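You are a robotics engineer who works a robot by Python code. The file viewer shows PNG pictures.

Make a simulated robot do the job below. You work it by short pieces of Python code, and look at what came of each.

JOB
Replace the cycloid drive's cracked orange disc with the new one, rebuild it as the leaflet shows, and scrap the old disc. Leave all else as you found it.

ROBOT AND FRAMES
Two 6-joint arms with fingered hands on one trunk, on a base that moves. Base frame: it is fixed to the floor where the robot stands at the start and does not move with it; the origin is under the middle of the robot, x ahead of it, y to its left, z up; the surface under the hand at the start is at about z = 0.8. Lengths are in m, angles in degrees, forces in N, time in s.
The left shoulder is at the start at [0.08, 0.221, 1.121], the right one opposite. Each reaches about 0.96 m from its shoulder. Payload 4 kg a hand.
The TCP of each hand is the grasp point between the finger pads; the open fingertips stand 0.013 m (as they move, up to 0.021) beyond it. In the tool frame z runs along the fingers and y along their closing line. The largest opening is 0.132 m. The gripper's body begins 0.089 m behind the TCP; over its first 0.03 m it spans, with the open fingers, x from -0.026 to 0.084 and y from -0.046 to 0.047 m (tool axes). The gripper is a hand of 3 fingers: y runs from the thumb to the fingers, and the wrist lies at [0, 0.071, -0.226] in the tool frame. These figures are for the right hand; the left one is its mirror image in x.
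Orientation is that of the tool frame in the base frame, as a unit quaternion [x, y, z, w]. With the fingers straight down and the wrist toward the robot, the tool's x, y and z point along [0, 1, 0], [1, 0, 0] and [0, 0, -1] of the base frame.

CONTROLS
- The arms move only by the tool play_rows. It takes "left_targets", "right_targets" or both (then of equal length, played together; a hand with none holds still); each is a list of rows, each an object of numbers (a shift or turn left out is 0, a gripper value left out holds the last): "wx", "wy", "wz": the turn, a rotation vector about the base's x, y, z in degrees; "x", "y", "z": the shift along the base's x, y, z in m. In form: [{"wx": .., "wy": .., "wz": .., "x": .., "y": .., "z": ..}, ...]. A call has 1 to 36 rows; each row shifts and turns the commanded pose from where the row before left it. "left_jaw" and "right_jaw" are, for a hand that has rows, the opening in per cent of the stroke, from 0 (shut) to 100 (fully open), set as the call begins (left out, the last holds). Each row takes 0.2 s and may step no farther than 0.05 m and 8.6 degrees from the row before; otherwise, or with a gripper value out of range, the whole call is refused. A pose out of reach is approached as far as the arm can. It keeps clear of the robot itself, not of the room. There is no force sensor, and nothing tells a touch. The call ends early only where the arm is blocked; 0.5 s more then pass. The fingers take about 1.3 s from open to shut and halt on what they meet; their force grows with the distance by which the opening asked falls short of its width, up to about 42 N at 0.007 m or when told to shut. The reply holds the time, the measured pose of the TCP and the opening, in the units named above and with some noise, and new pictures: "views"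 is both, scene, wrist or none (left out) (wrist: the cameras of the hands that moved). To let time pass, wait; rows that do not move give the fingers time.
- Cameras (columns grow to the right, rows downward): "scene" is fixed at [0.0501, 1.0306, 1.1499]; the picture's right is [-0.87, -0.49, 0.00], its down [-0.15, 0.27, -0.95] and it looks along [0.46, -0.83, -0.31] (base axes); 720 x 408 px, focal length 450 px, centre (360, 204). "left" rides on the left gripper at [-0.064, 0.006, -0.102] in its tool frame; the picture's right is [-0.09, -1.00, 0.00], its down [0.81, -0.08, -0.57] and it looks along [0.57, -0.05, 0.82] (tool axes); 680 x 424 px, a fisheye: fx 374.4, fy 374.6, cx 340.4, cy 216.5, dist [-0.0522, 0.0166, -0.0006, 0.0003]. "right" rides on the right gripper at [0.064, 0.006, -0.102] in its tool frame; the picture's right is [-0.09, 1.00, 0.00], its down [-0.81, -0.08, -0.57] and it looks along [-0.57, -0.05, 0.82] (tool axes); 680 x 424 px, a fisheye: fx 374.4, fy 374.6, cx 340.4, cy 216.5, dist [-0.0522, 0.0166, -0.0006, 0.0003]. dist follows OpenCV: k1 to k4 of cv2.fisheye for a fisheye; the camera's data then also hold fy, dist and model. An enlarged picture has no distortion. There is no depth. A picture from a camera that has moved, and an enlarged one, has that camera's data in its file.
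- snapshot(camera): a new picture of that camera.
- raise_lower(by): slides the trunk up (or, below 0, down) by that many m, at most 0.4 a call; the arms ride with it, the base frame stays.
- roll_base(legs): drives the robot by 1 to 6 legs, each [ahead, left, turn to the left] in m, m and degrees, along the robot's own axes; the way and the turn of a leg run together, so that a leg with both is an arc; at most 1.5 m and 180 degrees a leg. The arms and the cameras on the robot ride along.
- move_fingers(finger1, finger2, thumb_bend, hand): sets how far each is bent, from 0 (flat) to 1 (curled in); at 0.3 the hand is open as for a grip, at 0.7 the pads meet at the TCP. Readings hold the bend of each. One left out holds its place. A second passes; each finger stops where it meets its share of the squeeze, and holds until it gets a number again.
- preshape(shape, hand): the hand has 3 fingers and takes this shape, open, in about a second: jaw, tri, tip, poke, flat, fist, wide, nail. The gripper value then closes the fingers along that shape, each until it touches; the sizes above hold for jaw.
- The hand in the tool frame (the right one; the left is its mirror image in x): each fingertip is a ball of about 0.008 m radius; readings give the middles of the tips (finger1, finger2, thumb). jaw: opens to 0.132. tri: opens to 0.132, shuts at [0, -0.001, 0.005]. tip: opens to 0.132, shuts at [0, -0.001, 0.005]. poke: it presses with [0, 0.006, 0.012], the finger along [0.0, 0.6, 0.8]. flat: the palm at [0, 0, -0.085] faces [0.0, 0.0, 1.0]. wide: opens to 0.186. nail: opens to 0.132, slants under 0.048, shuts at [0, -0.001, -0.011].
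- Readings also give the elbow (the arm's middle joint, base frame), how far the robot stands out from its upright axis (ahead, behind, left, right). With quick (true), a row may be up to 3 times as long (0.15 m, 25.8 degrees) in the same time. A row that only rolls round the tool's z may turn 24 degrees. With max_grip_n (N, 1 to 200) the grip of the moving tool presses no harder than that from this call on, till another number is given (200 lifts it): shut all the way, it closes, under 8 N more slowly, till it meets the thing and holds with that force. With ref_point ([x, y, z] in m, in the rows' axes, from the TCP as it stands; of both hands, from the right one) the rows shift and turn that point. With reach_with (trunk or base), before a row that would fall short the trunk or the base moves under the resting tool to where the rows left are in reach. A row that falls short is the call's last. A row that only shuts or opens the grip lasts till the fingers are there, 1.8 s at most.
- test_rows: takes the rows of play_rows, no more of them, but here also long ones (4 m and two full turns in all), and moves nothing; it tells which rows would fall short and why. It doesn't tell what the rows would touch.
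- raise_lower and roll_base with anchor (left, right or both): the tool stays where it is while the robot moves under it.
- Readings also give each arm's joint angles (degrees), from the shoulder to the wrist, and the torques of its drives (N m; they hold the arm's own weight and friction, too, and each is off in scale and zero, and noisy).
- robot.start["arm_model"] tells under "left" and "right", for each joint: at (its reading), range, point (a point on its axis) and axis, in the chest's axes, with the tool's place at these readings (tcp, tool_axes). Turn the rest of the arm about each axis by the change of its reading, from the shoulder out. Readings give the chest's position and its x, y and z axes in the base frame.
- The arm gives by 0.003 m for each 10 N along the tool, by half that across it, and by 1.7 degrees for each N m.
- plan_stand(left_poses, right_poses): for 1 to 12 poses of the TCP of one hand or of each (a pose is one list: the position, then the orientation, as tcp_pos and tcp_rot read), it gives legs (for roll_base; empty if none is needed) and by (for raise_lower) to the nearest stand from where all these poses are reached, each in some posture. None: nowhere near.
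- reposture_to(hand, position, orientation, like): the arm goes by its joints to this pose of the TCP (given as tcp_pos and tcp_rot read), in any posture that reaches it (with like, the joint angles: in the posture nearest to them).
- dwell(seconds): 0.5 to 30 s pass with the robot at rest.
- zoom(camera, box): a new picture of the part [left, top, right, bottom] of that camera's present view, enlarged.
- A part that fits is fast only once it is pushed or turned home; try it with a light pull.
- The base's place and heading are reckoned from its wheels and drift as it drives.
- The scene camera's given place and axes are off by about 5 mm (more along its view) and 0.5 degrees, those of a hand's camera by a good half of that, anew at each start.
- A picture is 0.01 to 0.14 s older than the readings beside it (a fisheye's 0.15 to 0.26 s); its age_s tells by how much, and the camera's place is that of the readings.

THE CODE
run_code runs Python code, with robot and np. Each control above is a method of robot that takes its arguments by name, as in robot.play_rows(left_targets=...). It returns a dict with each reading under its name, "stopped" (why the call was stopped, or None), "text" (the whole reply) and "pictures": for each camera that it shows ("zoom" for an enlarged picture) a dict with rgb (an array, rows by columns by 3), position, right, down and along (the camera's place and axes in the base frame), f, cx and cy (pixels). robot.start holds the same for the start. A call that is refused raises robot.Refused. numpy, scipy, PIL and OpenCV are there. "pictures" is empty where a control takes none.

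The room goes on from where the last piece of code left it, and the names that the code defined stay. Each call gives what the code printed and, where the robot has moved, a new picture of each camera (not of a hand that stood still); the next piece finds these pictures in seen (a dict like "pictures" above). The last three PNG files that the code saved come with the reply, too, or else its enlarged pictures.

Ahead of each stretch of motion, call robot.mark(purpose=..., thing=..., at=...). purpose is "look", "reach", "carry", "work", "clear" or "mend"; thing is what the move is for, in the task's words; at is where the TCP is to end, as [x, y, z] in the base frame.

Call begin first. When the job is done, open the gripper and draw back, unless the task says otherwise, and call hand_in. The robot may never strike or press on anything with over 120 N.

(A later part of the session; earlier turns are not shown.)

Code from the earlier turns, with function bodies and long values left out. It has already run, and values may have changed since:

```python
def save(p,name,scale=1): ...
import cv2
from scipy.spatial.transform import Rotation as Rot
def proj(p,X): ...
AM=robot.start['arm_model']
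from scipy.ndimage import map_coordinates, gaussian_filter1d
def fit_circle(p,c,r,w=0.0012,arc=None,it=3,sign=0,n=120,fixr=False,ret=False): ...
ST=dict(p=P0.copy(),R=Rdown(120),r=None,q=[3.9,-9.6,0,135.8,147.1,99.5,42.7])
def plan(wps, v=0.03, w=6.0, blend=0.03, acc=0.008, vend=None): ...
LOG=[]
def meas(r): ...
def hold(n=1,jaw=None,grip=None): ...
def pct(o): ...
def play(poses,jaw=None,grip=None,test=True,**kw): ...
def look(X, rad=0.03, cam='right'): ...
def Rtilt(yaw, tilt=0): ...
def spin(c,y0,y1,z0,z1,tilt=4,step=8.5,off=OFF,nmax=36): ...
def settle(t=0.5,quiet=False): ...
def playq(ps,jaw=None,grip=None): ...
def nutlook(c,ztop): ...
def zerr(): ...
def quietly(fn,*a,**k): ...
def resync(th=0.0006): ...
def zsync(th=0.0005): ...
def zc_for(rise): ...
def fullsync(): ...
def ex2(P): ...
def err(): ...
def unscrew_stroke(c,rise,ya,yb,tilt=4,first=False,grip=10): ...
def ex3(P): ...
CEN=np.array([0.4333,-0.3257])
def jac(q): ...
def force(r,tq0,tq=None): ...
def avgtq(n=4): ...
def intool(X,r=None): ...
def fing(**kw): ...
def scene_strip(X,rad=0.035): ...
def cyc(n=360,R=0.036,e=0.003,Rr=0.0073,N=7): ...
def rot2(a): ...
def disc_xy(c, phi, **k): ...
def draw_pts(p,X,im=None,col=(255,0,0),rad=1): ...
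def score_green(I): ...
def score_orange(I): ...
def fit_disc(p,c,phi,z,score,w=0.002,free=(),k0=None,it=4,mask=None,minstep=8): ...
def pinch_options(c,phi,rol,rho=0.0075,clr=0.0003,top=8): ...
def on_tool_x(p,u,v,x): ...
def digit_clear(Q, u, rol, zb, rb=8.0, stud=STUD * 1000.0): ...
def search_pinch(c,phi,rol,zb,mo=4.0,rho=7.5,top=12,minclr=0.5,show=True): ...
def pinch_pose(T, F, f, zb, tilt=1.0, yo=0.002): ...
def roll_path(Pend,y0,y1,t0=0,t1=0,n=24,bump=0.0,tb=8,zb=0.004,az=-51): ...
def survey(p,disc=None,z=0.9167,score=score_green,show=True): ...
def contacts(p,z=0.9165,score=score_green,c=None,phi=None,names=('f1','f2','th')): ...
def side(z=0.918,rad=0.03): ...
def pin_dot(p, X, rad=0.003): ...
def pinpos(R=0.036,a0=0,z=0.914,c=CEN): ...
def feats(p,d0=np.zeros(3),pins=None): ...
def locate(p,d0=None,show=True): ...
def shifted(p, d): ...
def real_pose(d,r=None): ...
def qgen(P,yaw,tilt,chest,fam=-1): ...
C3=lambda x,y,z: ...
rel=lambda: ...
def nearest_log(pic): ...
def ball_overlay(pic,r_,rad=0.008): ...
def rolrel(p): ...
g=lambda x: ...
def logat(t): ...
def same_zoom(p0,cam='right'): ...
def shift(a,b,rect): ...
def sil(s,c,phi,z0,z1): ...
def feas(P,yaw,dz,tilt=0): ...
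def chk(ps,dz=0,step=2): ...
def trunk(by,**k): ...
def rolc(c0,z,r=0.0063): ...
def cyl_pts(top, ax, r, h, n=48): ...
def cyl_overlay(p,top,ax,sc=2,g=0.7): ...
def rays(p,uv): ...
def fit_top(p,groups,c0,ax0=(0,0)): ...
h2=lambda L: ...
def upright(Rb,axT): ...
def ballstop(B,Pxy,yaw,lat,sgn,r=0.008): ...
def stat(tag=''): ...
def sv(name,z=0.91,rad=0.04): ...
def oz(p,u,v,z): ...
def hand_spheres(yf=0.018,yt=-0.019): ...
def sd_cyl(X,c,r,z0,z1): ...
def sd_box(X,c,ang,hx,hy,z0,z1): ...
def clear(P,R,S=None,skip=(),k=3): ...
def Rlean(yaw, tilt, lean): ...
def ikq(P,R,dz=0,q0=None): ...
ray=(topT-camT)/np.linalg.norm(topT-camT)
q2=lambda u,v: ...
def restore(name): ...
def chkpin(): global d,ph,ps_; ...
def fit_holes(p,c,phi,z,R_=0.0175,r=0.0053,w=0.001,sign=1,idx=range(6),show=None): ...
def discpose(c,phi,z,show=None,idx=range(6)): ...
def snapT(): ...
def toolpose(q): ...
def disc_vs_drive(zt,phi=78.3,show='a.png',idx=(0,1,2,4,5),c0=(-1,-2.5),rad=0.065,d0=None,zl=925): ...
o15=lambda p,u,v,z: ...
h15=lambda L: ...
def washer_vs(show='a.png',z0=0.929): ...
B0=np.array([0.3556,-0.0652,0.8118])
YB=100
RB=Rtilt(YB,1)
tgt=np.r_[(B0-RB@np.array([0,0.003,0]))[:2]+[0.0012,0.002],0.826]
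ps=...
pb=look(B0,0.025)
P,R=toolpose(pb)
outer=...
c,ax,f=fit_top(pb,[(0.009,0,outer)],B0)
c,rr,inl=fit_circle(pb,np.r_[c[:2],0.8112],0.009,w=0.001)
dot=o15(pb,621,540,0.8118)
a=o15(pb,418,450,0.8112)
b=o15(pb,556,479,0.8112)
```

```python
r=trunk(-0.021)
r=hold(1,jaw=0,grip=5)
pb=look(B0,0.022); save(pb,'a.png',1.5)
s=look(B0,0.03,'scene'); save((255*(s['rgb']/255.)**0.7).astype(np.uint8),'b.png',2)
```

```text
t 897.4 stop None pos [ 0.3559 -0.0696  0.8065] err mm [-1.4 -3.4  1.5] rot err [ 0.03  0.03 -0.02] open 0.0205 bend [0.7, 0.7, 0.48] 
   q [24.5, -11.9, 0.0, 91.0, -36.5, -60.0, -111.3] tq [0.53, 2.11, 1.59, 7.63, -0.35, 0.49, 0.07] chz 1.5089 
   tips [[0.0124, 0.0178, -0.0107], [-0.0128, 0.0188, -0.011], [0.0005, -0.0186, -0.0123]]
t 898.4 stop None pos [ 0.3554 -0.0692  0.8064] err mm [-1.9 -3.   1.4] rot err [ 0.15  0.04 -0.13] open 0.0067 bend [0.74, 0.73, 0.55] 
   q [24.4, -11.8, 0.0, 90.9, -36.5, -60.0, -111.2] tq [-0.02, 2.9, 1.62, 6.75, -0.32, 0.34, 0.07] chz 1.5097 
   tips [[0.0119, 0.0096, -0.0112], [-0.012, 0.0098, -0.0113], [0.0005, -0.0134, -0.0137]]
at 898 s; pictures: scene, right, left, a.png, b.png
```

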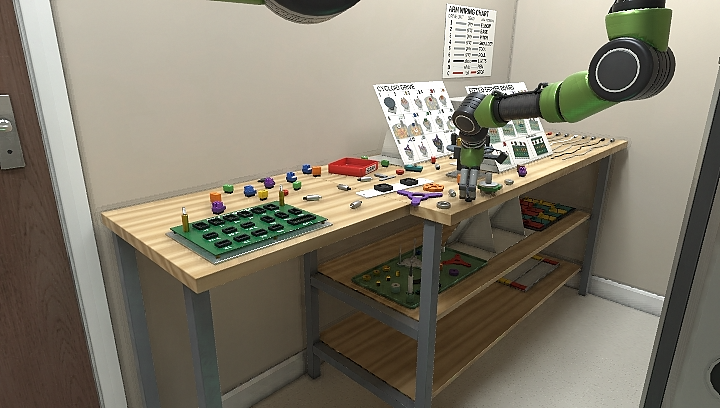

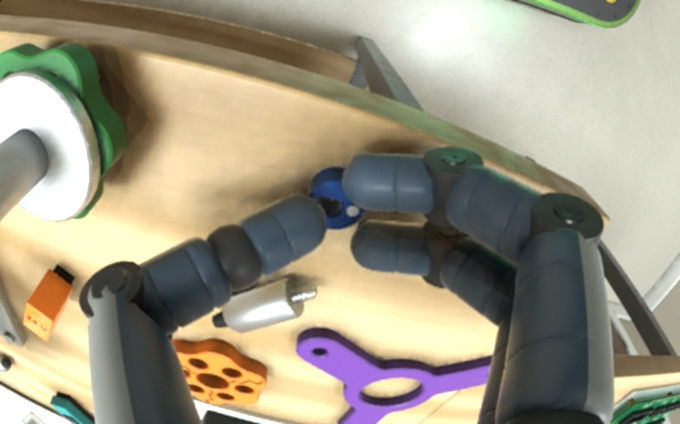

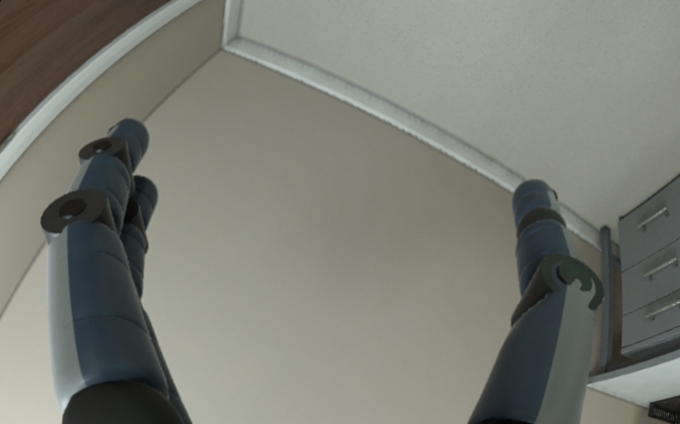

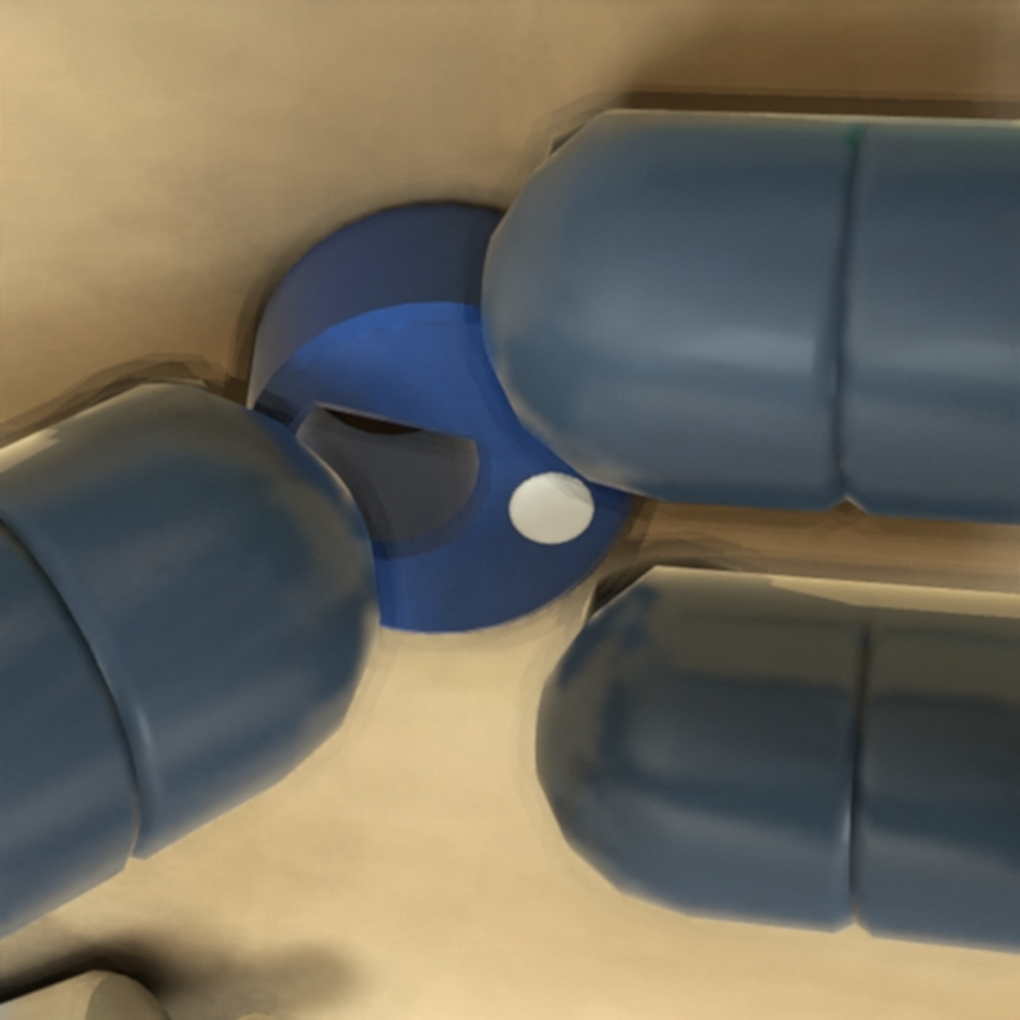

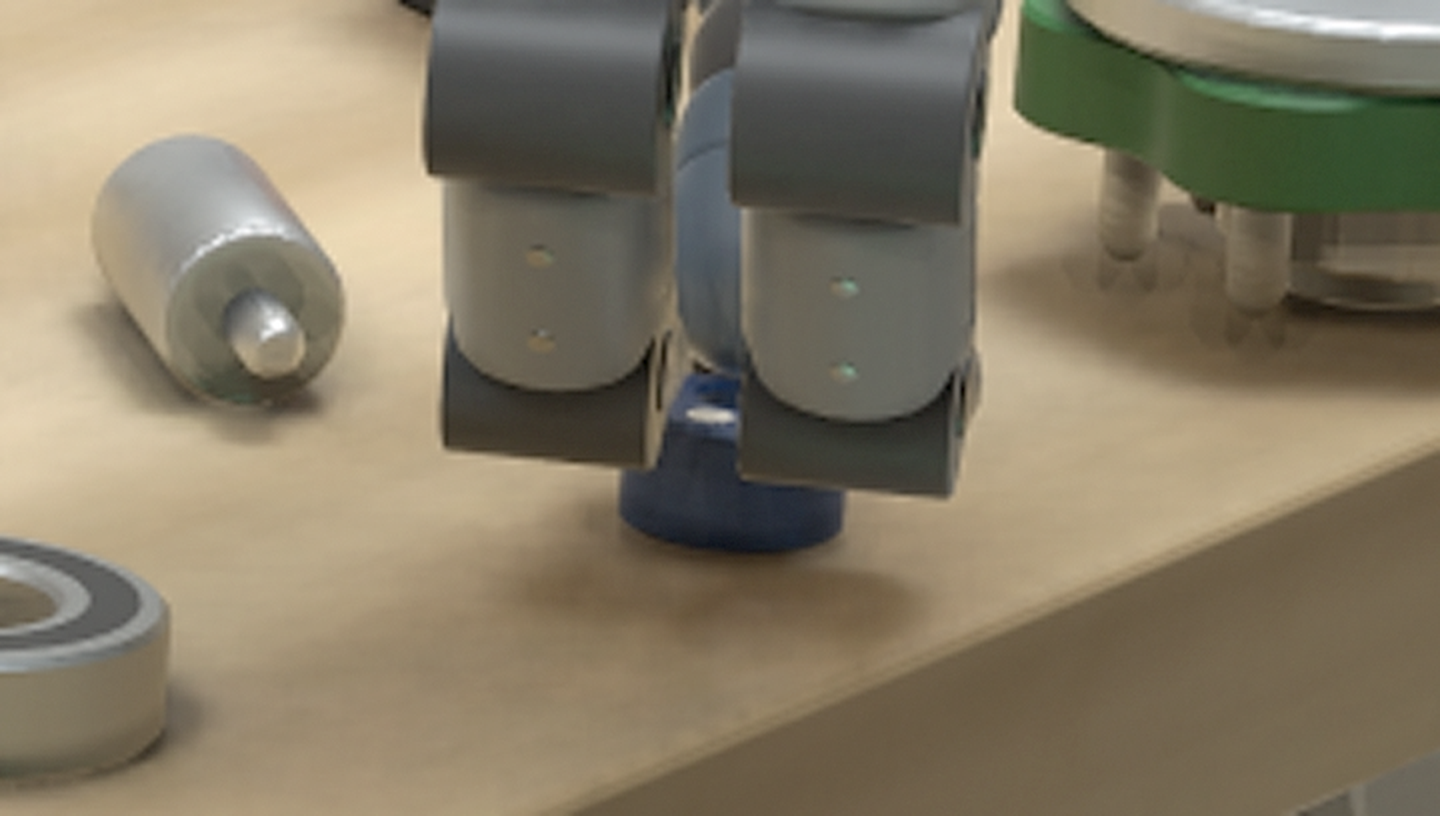

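```python
robot.mark(purpose='carry',thing='blue cam',at=list(map(float,C3(1,1,912))))
r=play([(ST['p'],ST['R'])]+plan([(ST['p']+[0,0,0.025],None)],v=0.008,acc=0.003))
P,R=meas(ST['r'])
pb=look(P+[0,0,0.005],0.022); save(pb,'a.png',1.5)
s=look(P,0.03,'scene'); save((255*(s['rgb']/255.)**0.7).astype(np.uint8),'b.png',2)
```

```text
t 900.1 stop None pos [ 0.3544 -0.0699  0.8295] err mm [-2.9 -3.7 -0.5] rot err [ 0.15  0.04 -0.13] open 0.0062 bend [0.74, 0.73, 0.55] 
   q [24.4, -12.8, 0.0, 95.9, -35.2, -63.3, -113.9] tq [0.37, 2.47, 1.49, 7.95, -0.33, 0.31, -0.01] chz 1.5097 
   tips [[0.0119, 0.0096, -0.0112], [-0.0127, 0.0094, -0.0101], [-0.0002, -0.0118, -0.013]]
at 900 s; pictures: scene, right, a.png, b.png
```

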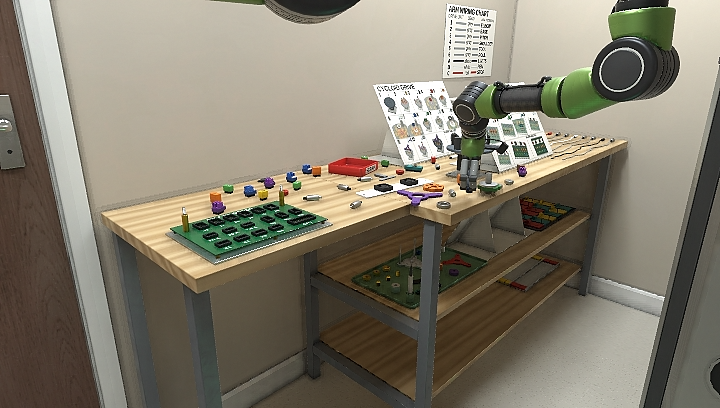

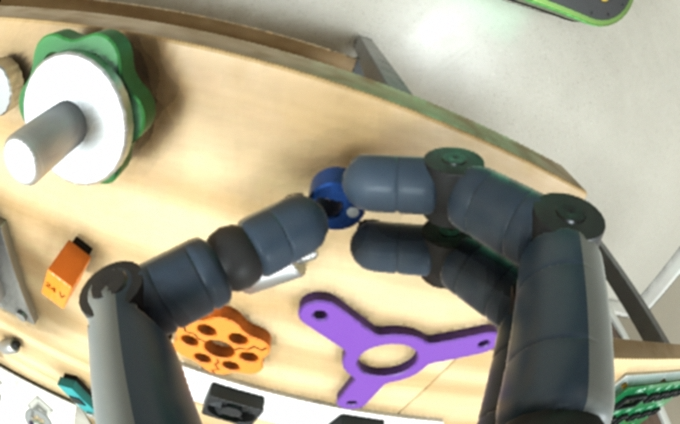

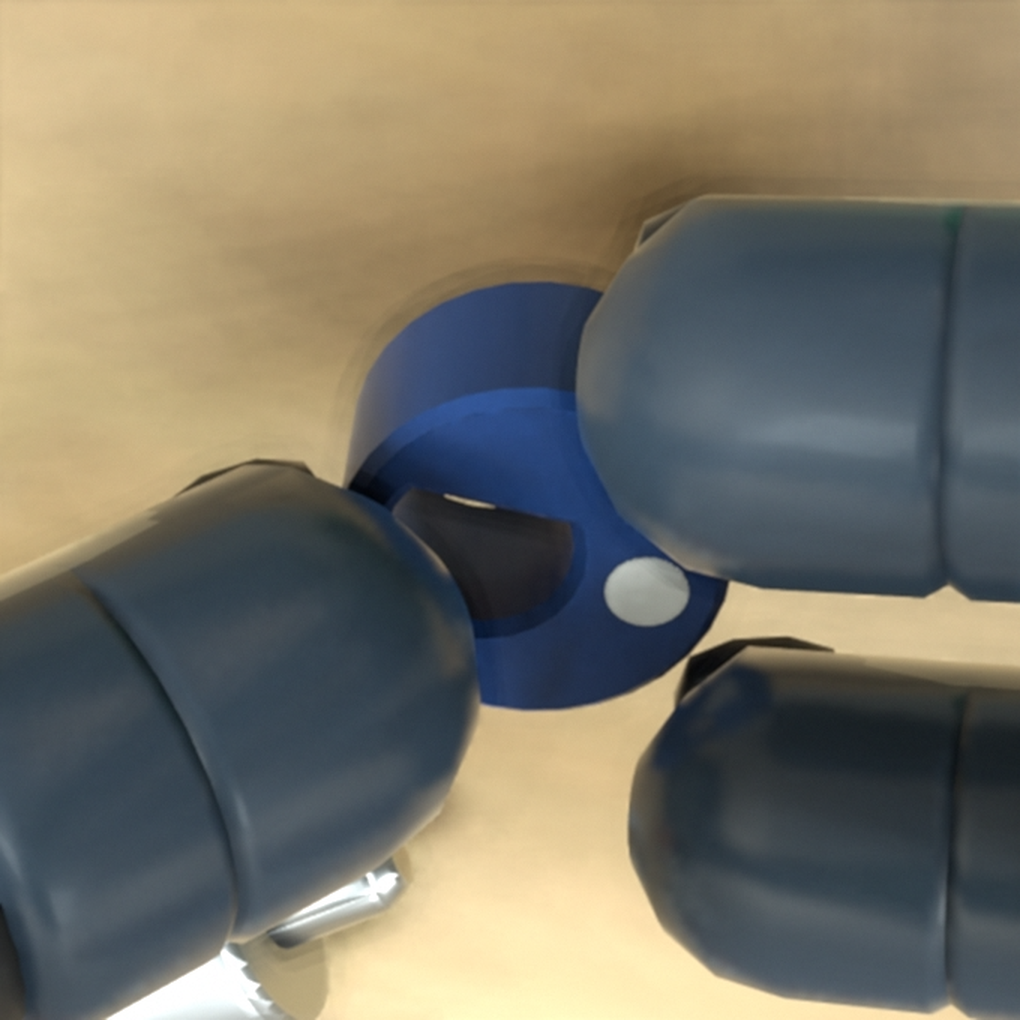

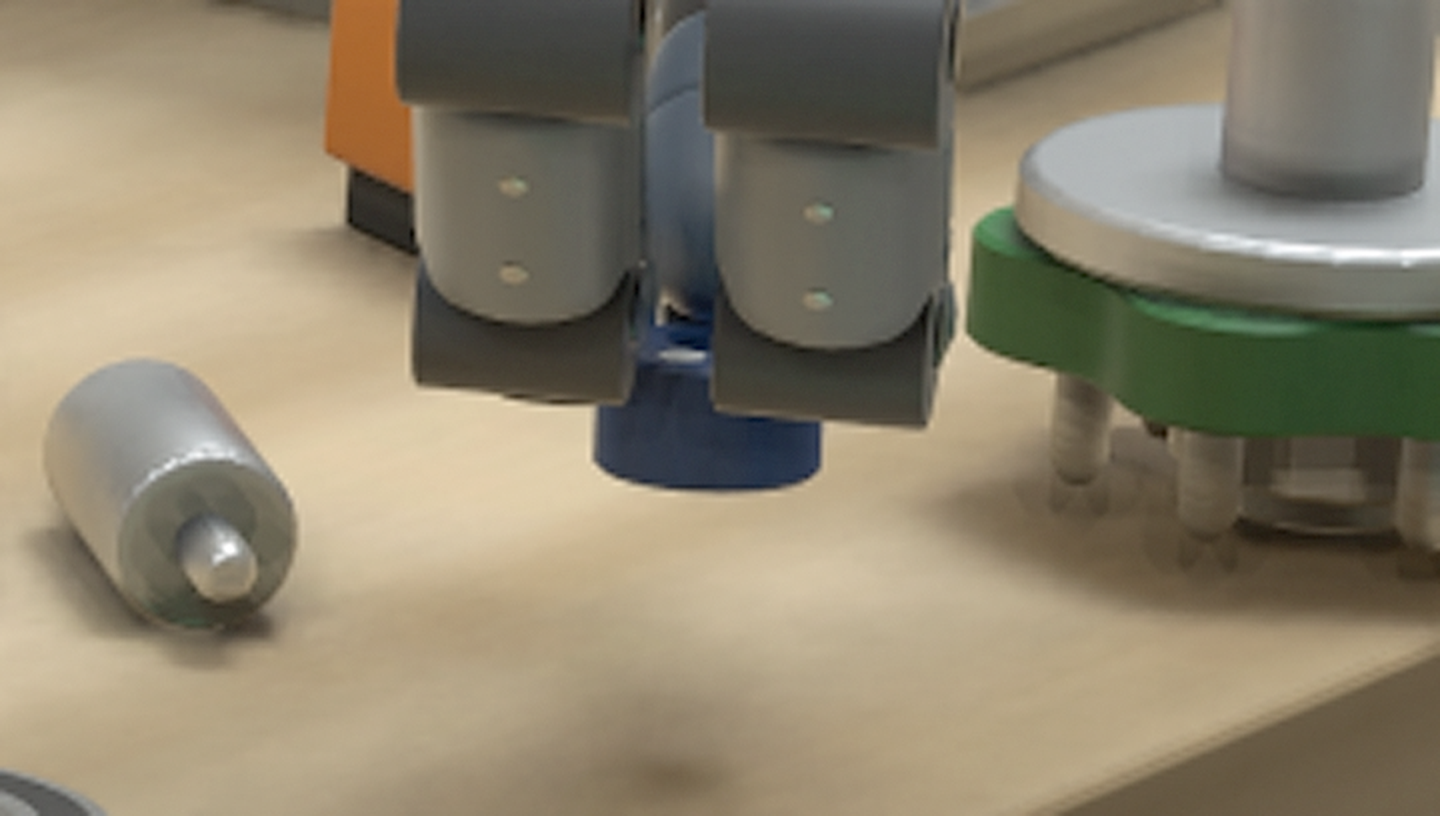

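```python
P,R=toolpose(pb)
top=h15([(350,484),(385,440),(440,405),(490,391),(530,388),(572,392),(727,585),(716,620),(690,654),(630,692),(570,707),(530,710),(485,705)])
bot=h15([(372,368),(400,332),(450,299),(500,284),(545,281),(598,290)])
c,ax,f=fit_top(pb,[(0.009,0,top),(0.009,0.0088,bot)],P+[0,0,0.005]); print(R.T@(c-P)*1e3,R.T@ax,ax,np.abs(f).round(2))
BT=R.T@(c-P); BA=R.T@ax
def onplane(p,u,v,c,ax,h=0):
    o,d=ray(p,(u+.5)/1.5-.5,(v+.5)/1.5-.5); return o+d*((c+ax*h-o)@ax)/(d@ax)
a=onplane(pb,412,487,c,ax); b=onplane(pb,572,521,c,ax); dot=onplane(pb,647,591,c,ax,-0.0006)
print('flat',np.degrees(np.arctan2(*(b-a)[1::-1])),'dot',np.degrees(np.arctan2(*(dot-c)[1::-1])),np.linalg.norm(dot-c))
BF=R.T@((b-a)/np.linalg.norm(b-a)); BD=R.T@((dot-c)-ax*((dot-c)@ax)); BD/=np.linalg.norm(BD); print(BF,BD)
def cam_overlay(p,c,ax,name):
    im=np.ascontiguousarray(cv2.resize(p['rgb'],None,fx=1.5,fy=1.5,interpolation=cv2.INTER_CUBIC)); t=np.linspace(0,2*np.pi,60)
    e1=np.cross(ax,[1,0,0]); e1/=np.linalg.norm(e1); e2=np.cross(ax,e1)
    for h in (0,0.0088):
        for u,v in proj(p,c+ax*h+0.009*(np.outer(np.cos(t),e1)+np.outer(np.sin(t),e2))): cv2.circle(im,(int(u*1.5+.75),int(v*1.5+.75)),1,(255,0,0),-1)
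    return im
save(cam_overlay(pb,c,ax,''),'a.png')
print(ray(s,360,204))
im=cv2.resize((255*(s['rgb']/255.)**0.7).astype(np.uint8),None,fx=2,fy=2,interpolation=cv2.INTER_CUBIC)
for A,col in [(ax,(255,0,0)),(np.array([0,0,-1.]),(0,255,0))]:
    w=proj(s,np.array([c,c+A*0.01]))*2; dv=w[1]-w[0]; print('lean in scene',np.degrees(np.arctan2(dv[0],dv[1])))
save(im[300:520,540:880],'b.png',4)
```

```text
[ 0.2022 -0.6576 -5.2714] [0.0539 0.0315 0.9979] [-0.0555  0.0378 -0.9977] [0.04 0.04 0.01 0.01 0.   0.02 0.18 0.02 0.02 0.   0.05 0.03 0.08 0.08
 0.02 0.02 0.05 0.06 0.02]
flat 81.02159684260755 dot 79.09728015491217 0.005309063132129401
[-0.3235  0.9462 -0.0124] [-0.3485  0.9372 -0.0108]
(array([0.0544, 1.0399, 1.1529]), array([ 0.2511, -0.9293, -0.2708]))
lean in scene -2.1453178398688295
lean in scene -4.779493421553909
at 900 s; pictures: a.png, b.png
```

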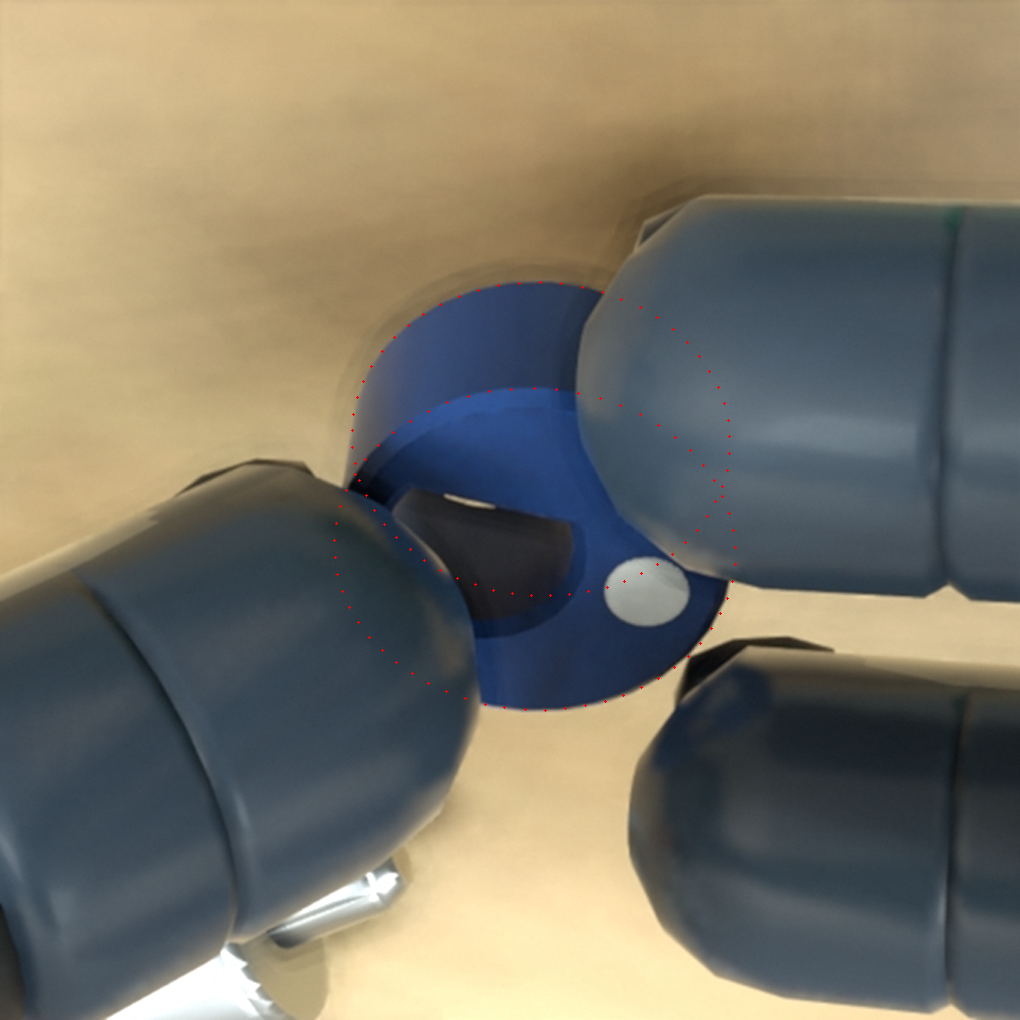

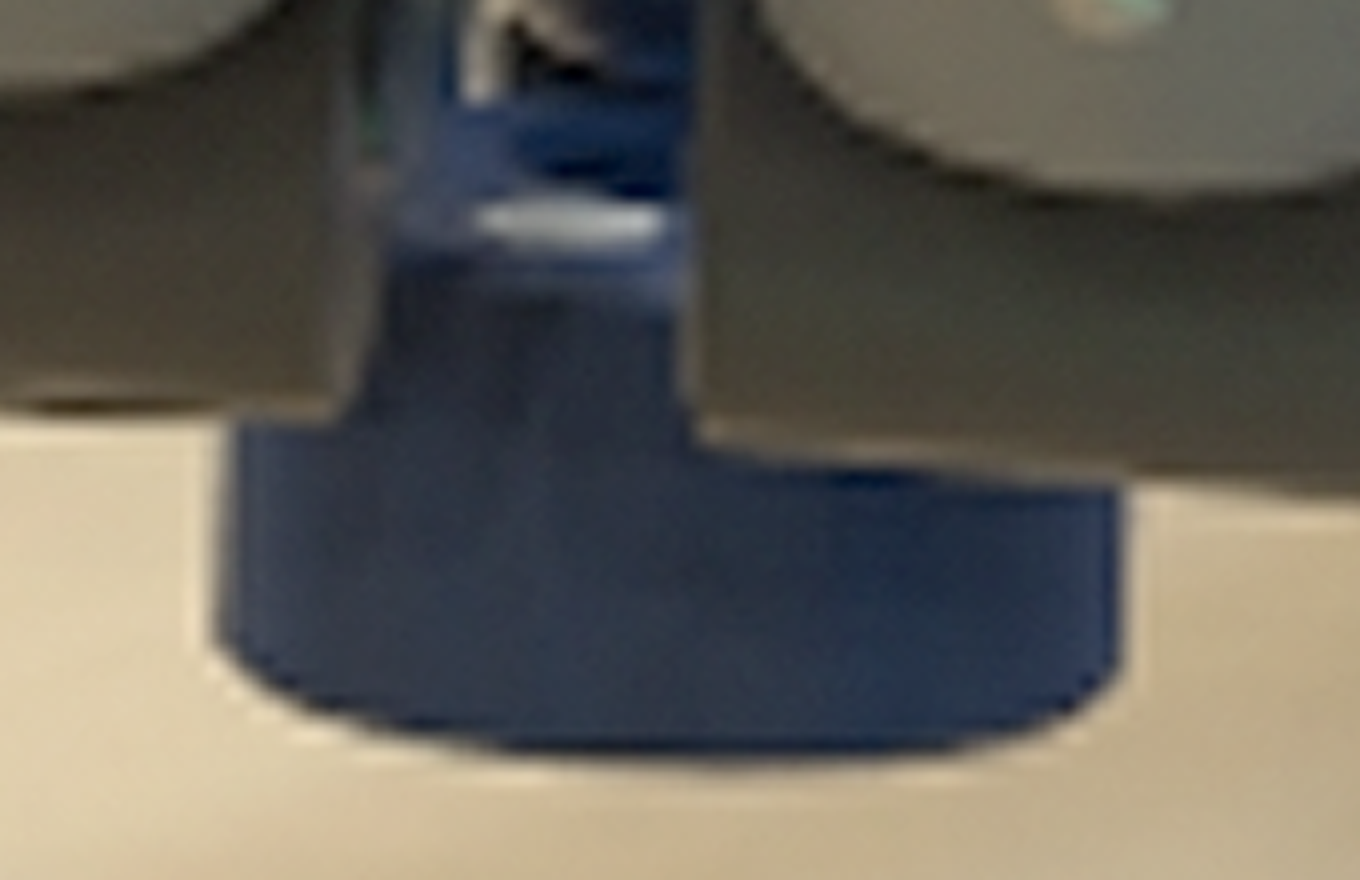

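```python
def R_for(axT,dirT,ang):
    a=axT/np.linalg.norm(axT); d=dirT-a*(dirT@a); d/=np.linalg.norm(d)
    A=np.c_[a,d,np.cross(a,d)]; z=np.array([0,0,-1.]); e=np.array([np.cos(np.radians(ang)),np.sin(np.radians(ang)),0])
    return np.c_[z,e,np.cross(z,e)]@A.T
RC=R_for(BA,BF,75.0); BH=BT+BA*0.0094-0.0025*BF   # bottom of the hole, in the tool
print(RC,BH*1e3)
for zb in (912,910,908):
    print(zb,clear(C3(0,0,zb)-RC@BH,RC,hand_spheres(0.0095,-0.012),skip=('shaft',)),clear(C3(0,0,zb)-RC@BH,RC,hand_spheres(0.0175,-0.0185),skip=('shaft',)))
tgt=C3(0,0,925)-RC@BH+np.array([0.002,0.0028,0.001])
ps=plan([(np.array([0.36,-0.085,0.93]),None),(np.array([0.40,-0.20,0.98]),RC),(np.r_[tgt[:2],0.975],RC),(tgt,RC)],v=0.03,w=6,blend=0.035,acc=0.006,vend=0.004)
print(len(ps),chk(ps),sorted(clear(P,R,hand_spheres(0.0095,-0.012),k=1)[0] for P,R in ps)[:4])
r=play(ps)
r=settle()
def blue_vs(show='a.png'):
    p=look(C3(0,0,925),0.065); d=locate(p); P,R=toolpose(p); h=P+R@BH-d
    print('hole bottom rel',((h-np.r_[CEN,0])*1e3).round(2),'axis',(R@BA).round(3),'flat',np.degrees(np.arctan2(*(R@BF)[1::-1])).round(1))
    pz=look(C3(0,0,1e3*(h[2]+0.916)/2),0.024); P,R=toolpose(pz)
    save(cam_overlay(pz,P+R@BT,R@BA,''),show); return h,shifted(pz,P+R@BH-h)
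h,pz=blue_vs(); im=sv('b.png',0.92,0.04)
```

```text
[[-0.9962 -0.0663  0.0559]
 [-0.0679  0.9973 -0.0278]
 [-0.0539 -0.0315 -0.998 ]] [ 1.5179 -2.7268  4.1403]
912 [(4.8, 'studA'), (6.5, 'rol3'), (7.8, 'rol1')] [(-1.9, 'studA'), (3.5, 'rol3'), (3.9, 'rol2')]
910 [(3.7, 'studA'), (4.9, 'rol3'), (6.2, 'rol2')] [(-2.6, 'studA'), (1.9, 'rol3'), (2.3, 'rol2')]
908 [(2.7, 'studA'), (3.5, 'rol3'), (4.3, 'rol2')] [(-3.1, 'studA'), (0.5, 'rol3'), (0.7, 'rol2')]
20 [(96, -64, 0.0), (100, -67, 0.0), (108, -72, 0.0), (110, -76, 0.0), (108, -76, 0.0), (103, -75, 0.0), (93, -71, 0.0), (84, -68, 0.0), (79, -63, 0.0), (76, -61, 0.0), (76, -61, 0.0)] [(9.4, 'studA'), (10.5, 'studA'), (14.1, 'studA'), (21.7, 'studA')]
t 904.5 stop None pos [ 0.4349 -0.3219  0.929 ] err mm [-1.5 -1.9 -1.1] rot err [-0.   -0.18 -0.41] open 0.0054 bend [0.74, 0.74, 0.55] 
   q [47.0, 17.7, 0.0, 76.9, -26.2, -61.1, -133.7] tq [-0.13, 13.31, 1.54, 8.0, -0.35, 0.67, 0.15] chz 1.5099 
   tips [[0.0119, 0.0096, -0.0112], [-0.0119, 0.0104, -0.0115], [0.0001, -0.0128, -0.0122]]
t 905.0 stop None pos [ 0.4348 -0.3219  0.9291] err mm [-1.6 -1.9 -1. ] rot err [ 0.   -0.29 -0.41] open 0.0054 bend [0.74, 0.74, 0.55] 
   q [47.0, 17.7, 0.0, 76.9, -26.2, -61.1, -133.7] tq [0.14, 12.57, 1.41, 8.68, -0.31, 0.57, 0.06] chz 1.5099 
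   tips [[0.0119, 0.0096, -0.0112], [-0.0119, 0.0104, -0.0115], [0.0001, -0.0128, -0.0122]]
locate [-0.45 -1.31 -0.3 ] ['p0', 'p1', 'p4', 'p5', 'p6', 's0', 's1', 's2'] rms 0.03
hole bottom rel [  1.14   0.41 925.63] axis [ 0.006 -0.002 -1.   ] flat 74.6
at 905 s; pictures: scene, right, a.png, b.png
```

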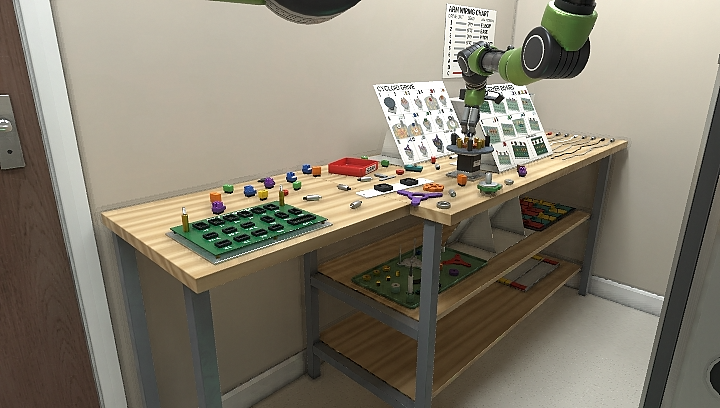

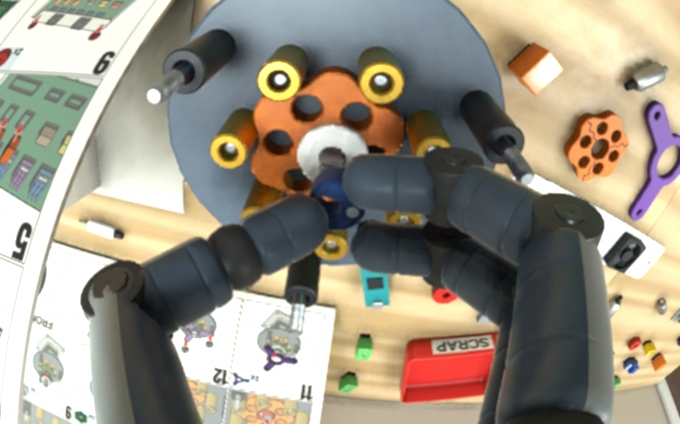

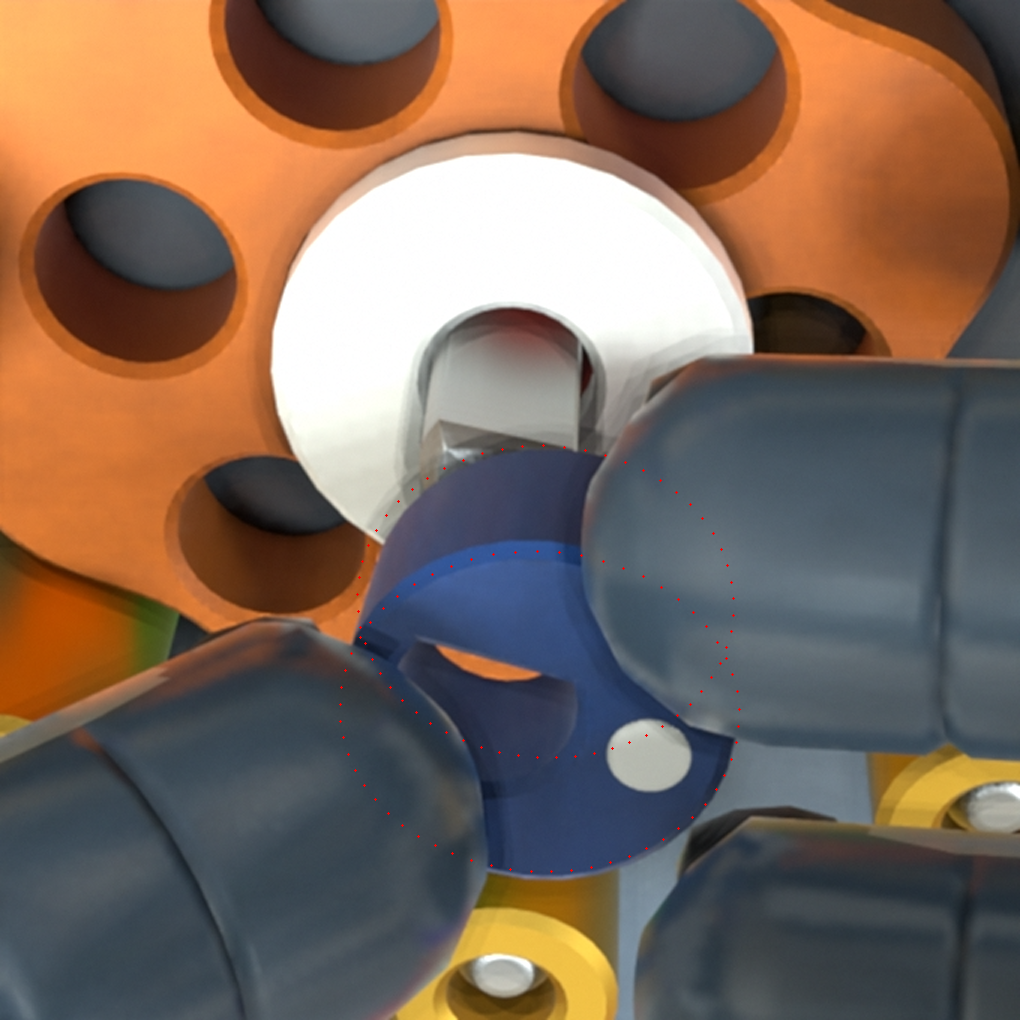

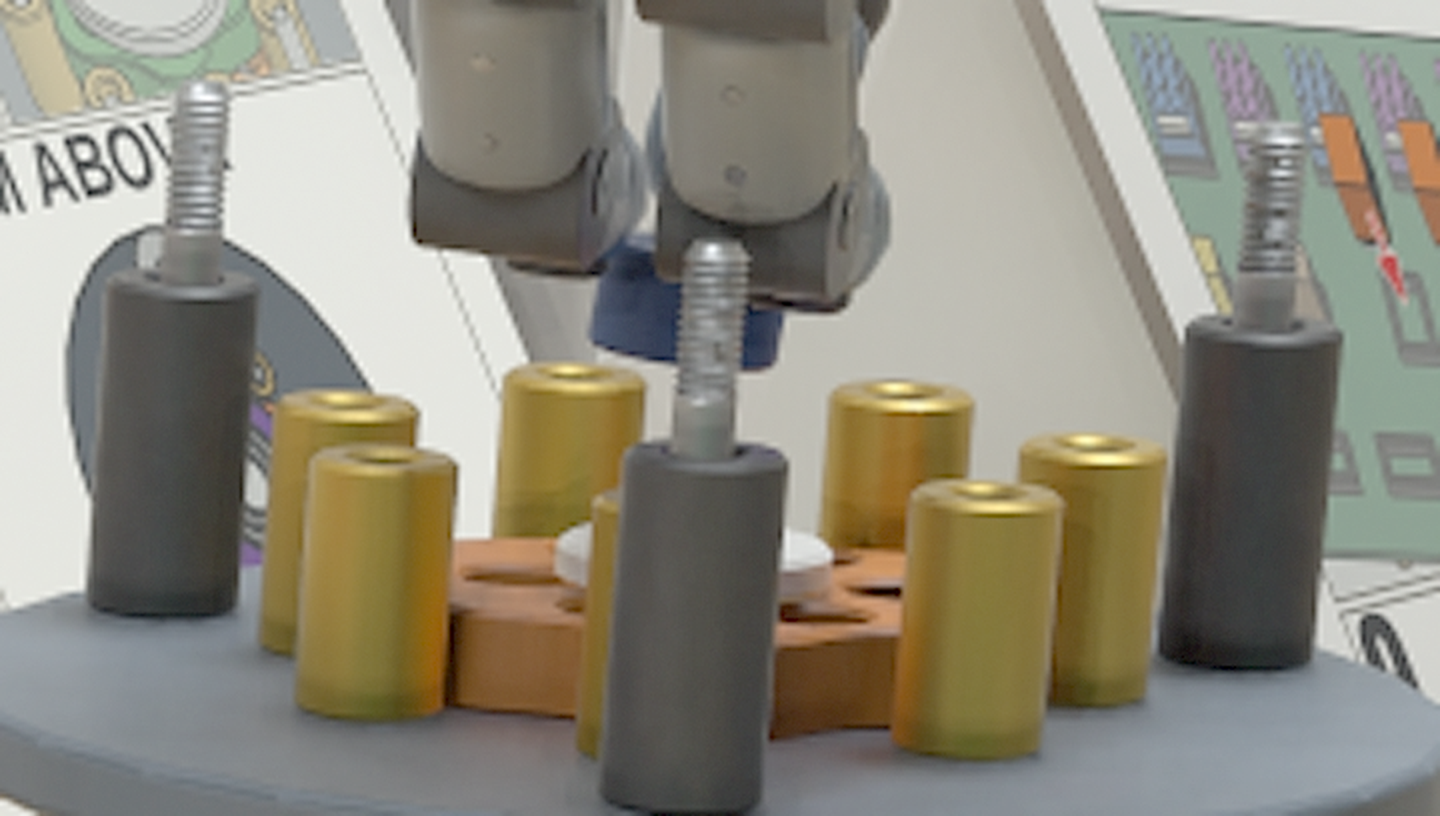

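```python
def edge_pts(p,c,ax,r,h,arcs,w=0.0012,step=4):
    # strongest colour edge along the radii of a tilted circle; arcs in degrees from the direction toward the camera
    e1=p['position']-c; e1-=ax*(e1@ax); e1/=np.linalg.norm(e1); e2=np.cross(ax,e1); img=p['rgb'].astype(float); out=[]
    for a0,a1 in arcs:
        for t in np.radians(np.arange(a0,a1+.1,step)):
            rr=r+np.linspace(-w,w,61); X=c+ax*h+np.outer(rr,np.cos(t)*e1+np.sin(t)*e2); uv=proj(p,X)
            I=np.stack([map_coordinates(img[...,j],[uv[:,1],uv[:,0]],order=1,mode='nearest') for j in range(3)],-1)
            g=np.linalg.norm(gaussian_filter1d(I,1.5,axis=0,order=1),axis=1); out.append(uv[g[2:-2].argmax()+2])
    return np.array(out)
def blue_fit(show='a.png',it=3):
    global BT,BA,BH,BF
    P,R=meas(ST['r']); p=look(P+R@BT+[0,0,-0.004],0.022); P,R=toolpose(p); c=P+R@BT; ax=R@BA
    for k in range(it):
        w=0.0012 if k==0 else 0.0005
        top=edge_pts(p,c,ax,0.009,0,[(-8,50),(-195,-105)],w); bot=edge_pts(p,c,ax,0.009,0.0088,[(-12,60)],w)
        c,ax,f=fit_top(p,[(0.009,0,top),(0.009,0.0088,bot)],c,ax[:2]/-ax[2])
    im=cam_overlay(p,c,ax,'')
    for u,v in np.r_[top,bot]: cv2.circle(im,(int(u*1.5+.75),int(v*1.5+.75)),2,(0,255,0),-1)
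    save(im,show); BT=R.T@(c-P); BA=R.T@ax; print('BT',BT*1e3,'BA',BA,'axis',ax,'res',np.median(np.abs(f)).round(3),np.abs(f).max().round(2))
    return p,c,ax,R
pb,c,ax,R=blue_fit()
```

```text
BT [ 0.7551 -0.759  -5.9384] BA [-0.0142  0.0729  0.9972] axis [ 0.0712  0.0436 -0.9965] res 0.165 0.65
at 905 s; pictures: a.png
```

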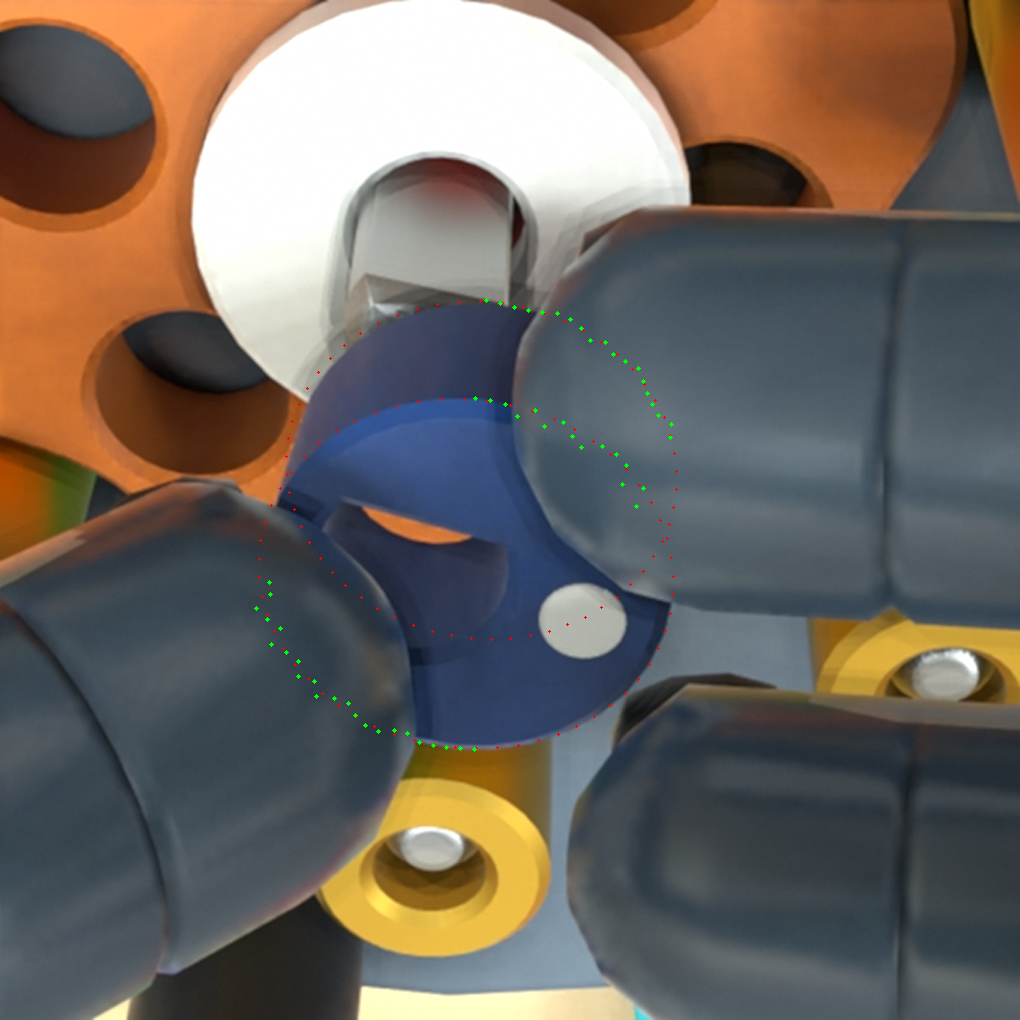

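```python
def blue_fit(show='a.png',it=3):
    global BT,BA,BH,BF
    P,R=meas(ST['r']); p=look(P+R@BT+[0,0,-0.004],0.022); P,R=toolpose(p); c=P+R@BT; ax=R@BA
    for k in range(it):
        w=0.0012 if k==0 else 0.0005
        top=edge_pts(p,c,ax,0.009,0,[(-50,6),(105,192)],w); bot=edge_pts(p,c,ax,0.009,0.0088,[(-58,10)],w)
        c,ax,f=fit_top(p,[(0.009,0,top),(0.009,0.0088,bot)],c,ax[:2]/-ax[2])
    im=cam_overlay(p,c,ax,'')
    for u,v in np.r_[top,bot]: cv2.circle(im,(int(u*1.5+.75),int(v*1.5+.75)),2,(0,255,0),-1)
    save(im,show); BT=R.T@(c-P); BA=R.T@ax; print('BT',BT*1e3,'BA',BA,'axis',ax,'res',np.median(np.abs(f)).round(3),np.abs(f).max().round(2))
    return p,c,ax,R
pb,c,ax,R=blue_fit()
```

```text
BT [ 1.8054 -0.6845 -7.4788] BA [0.0146 0.0232 0.9996] axis [ 0.0456 -0.0078 -0.9989] res 0.075 0.46
at 905 s; pictures: a.png
```

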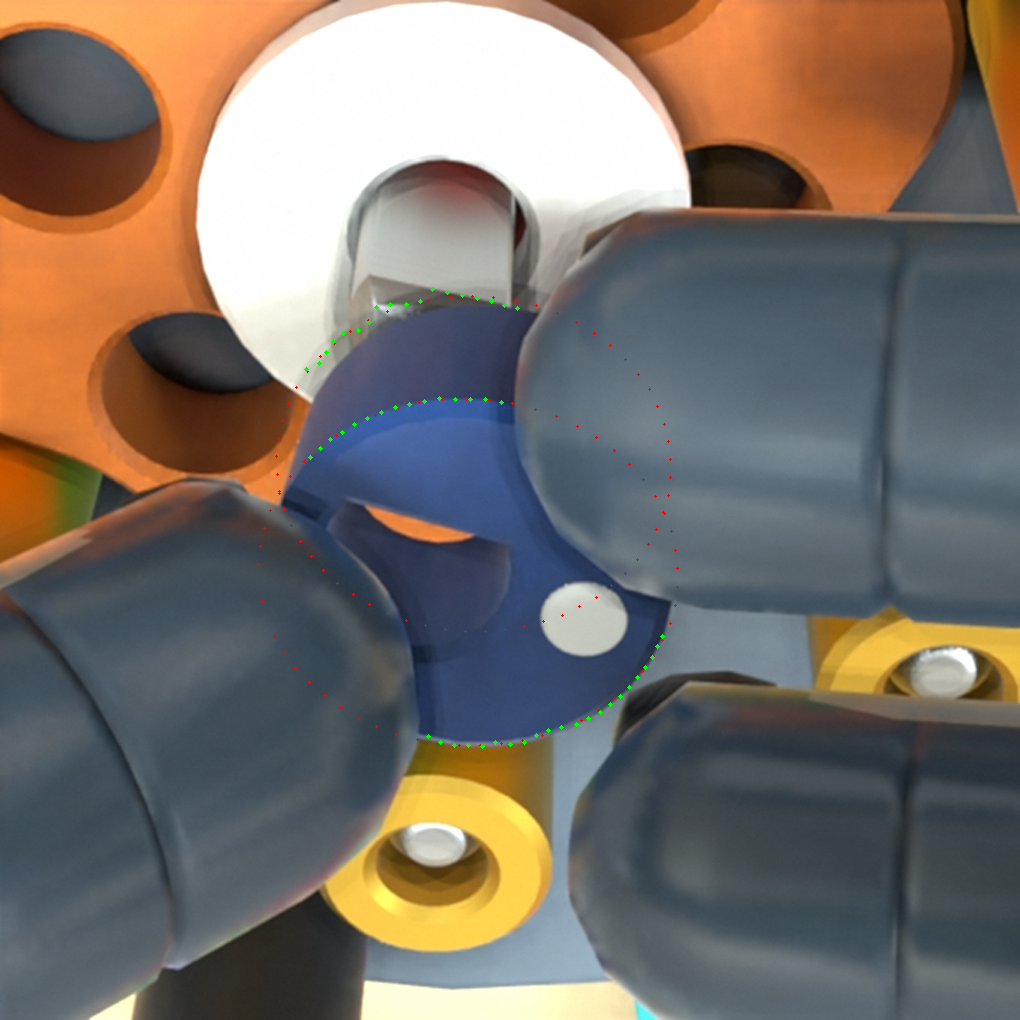

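```python
def blueimg(p):
    a=p['rgb'].astype(float); b=(a[...,2]-a[...,0])/(a.sum(2)+30)*600; q=dict(p); q['rgb']=np.repeat(np.clip(b,-10,45)[...,None],3,2); return q
def blue_fit(show='a.png',it=3):
    global BT,BA,BH,BF
    P,R=meas(ST['r']); p=look(P+R@BT+[0,0,-0.004],0.022); P,R=toolpose(p); c=P+R@BT; ax=R@BA; pbl=blueimg(p)
    for k in range(it):
        w=0.0015 if k==0 else 0.0006
        top=np.r_[edge_pts(p,c,ax,0.009,0,[(-56,6)],w*0.4),edge_pts(p,c,ax,0.009,0,[(100,192)],w*0.5)]; bot=edge_pts(pbl,c,ax,0.009,0.0088,[(-60,10)],w)
        c,ax,f=fit_top(p,[(0.009,0,top),(0.009,0.0088,bot)],c,ax[:2]/-ax[2])
    im=cam_overlay(p,c,ax,'')
    for u,v in np.r_[top,bot]: cv2.circle(im,(int(u*1.5+.75),int(v*1.5+.75)),2,(0,255,0),-1)
    save(im,show); BT=R.T@(c-P); BA=R.T@ax; print('BT',BT*1e3,'BA',BA,'axis',ax,'res',np.median(np.abs(f)).round(3),np.abs(f).max().round(2))
    return p,c,ax,R
pb,c,ax,R=blue_fit()
```

```text
BT [ 0.2447 -0.7158 -5.0843] BA [-0.029   0.0752  0.9967] axis [ 0.0858  0.0468 -0.9952] res 0.047 0.27
at 905 s; pictures: a.png
```

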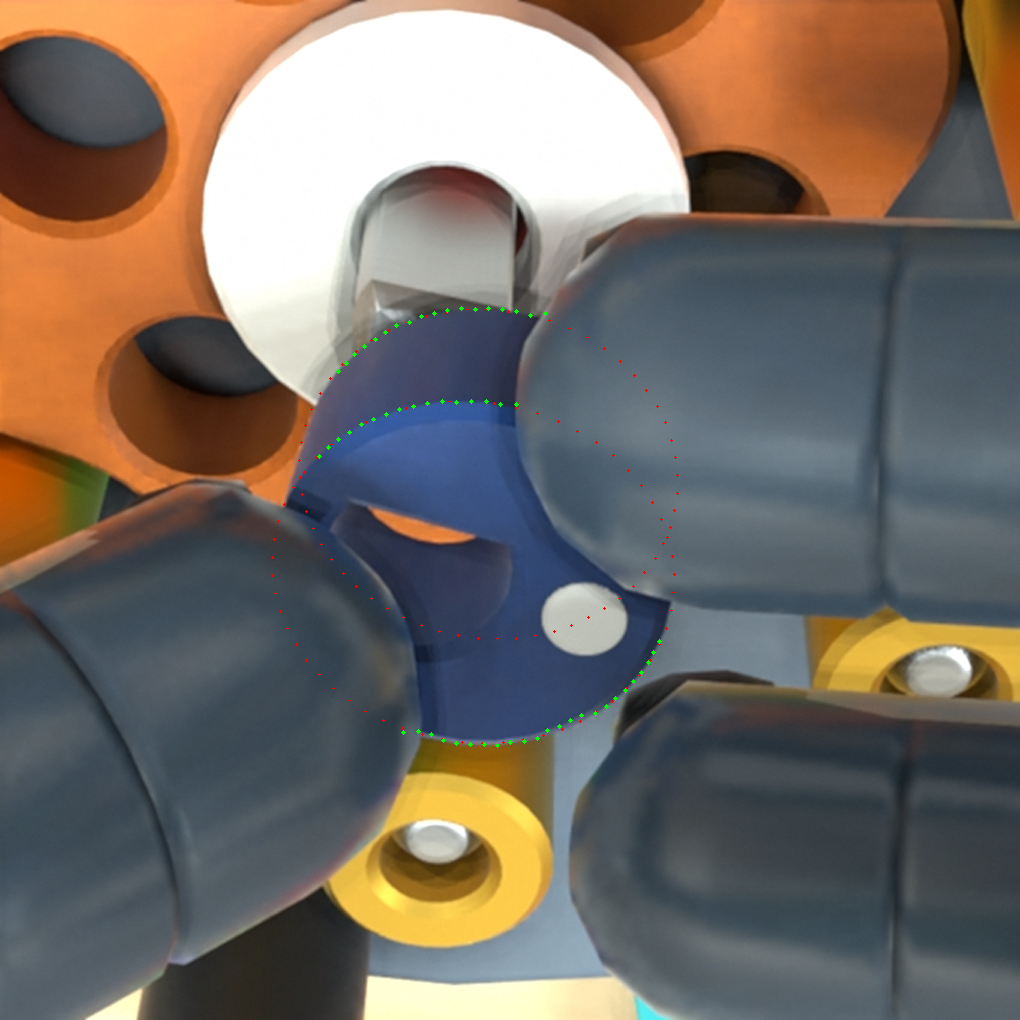

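```python
a=onplane(pb,352,501,c,ax); b=onplane(pb,509,544,c,ax); dot=onplane(pb,584,619,c,ax,-0.0006)
print('flat',np.degrees(np.arctan2(*(b-a)[1::-1])),'dot',np.degrees(np.arctan2(*(dot-c)[1::-1])))
a2=o15(pb,371,281,0.9145); b2=o15(pb,512,311,0.9145); print('shaft flat',np.degrees(np.arctan2(*(b2-a2)[1::-1])))
BF=R.T@((b-a)/np.linalg.norm(b-a)); BH=BT+BA*0.0094-0.0025*BF
h,pz=blue_vs()
RC2=R_for(np.array([BA[0],0.035,1]),BF,75.0)
dR=RC2@meas(ST['r'])[1].T; print(np.degrees(Rot.from_matrix(dR).as_rotvec()))
Pm,Rm=meas(ST['r'])
# new TCP so that the hole's bottom comes to the axis
dP=(C3(0,0,921)-RC2@BH)-(h-Rm@BH); print(dP*1e3)
```

```text
flat 73.37520540798668 dot 72.69608081378014
shaft flat 75.32190168491319
locate [-0.45 -1.34 -0.34] ['p0', 'p1', 'p4', 'p5', 'p6', 's0', 's1', 's2'] rms 0.05
hole bottom rel [  1.83   0.85 925.35] axis [ 0.086  0.047 -0.995] flat 73.4
[-0.5697  5.0147  1.8625]
[-1.5217 -0.7894 -4.4301]
at 905 s; pictures: a.png
```

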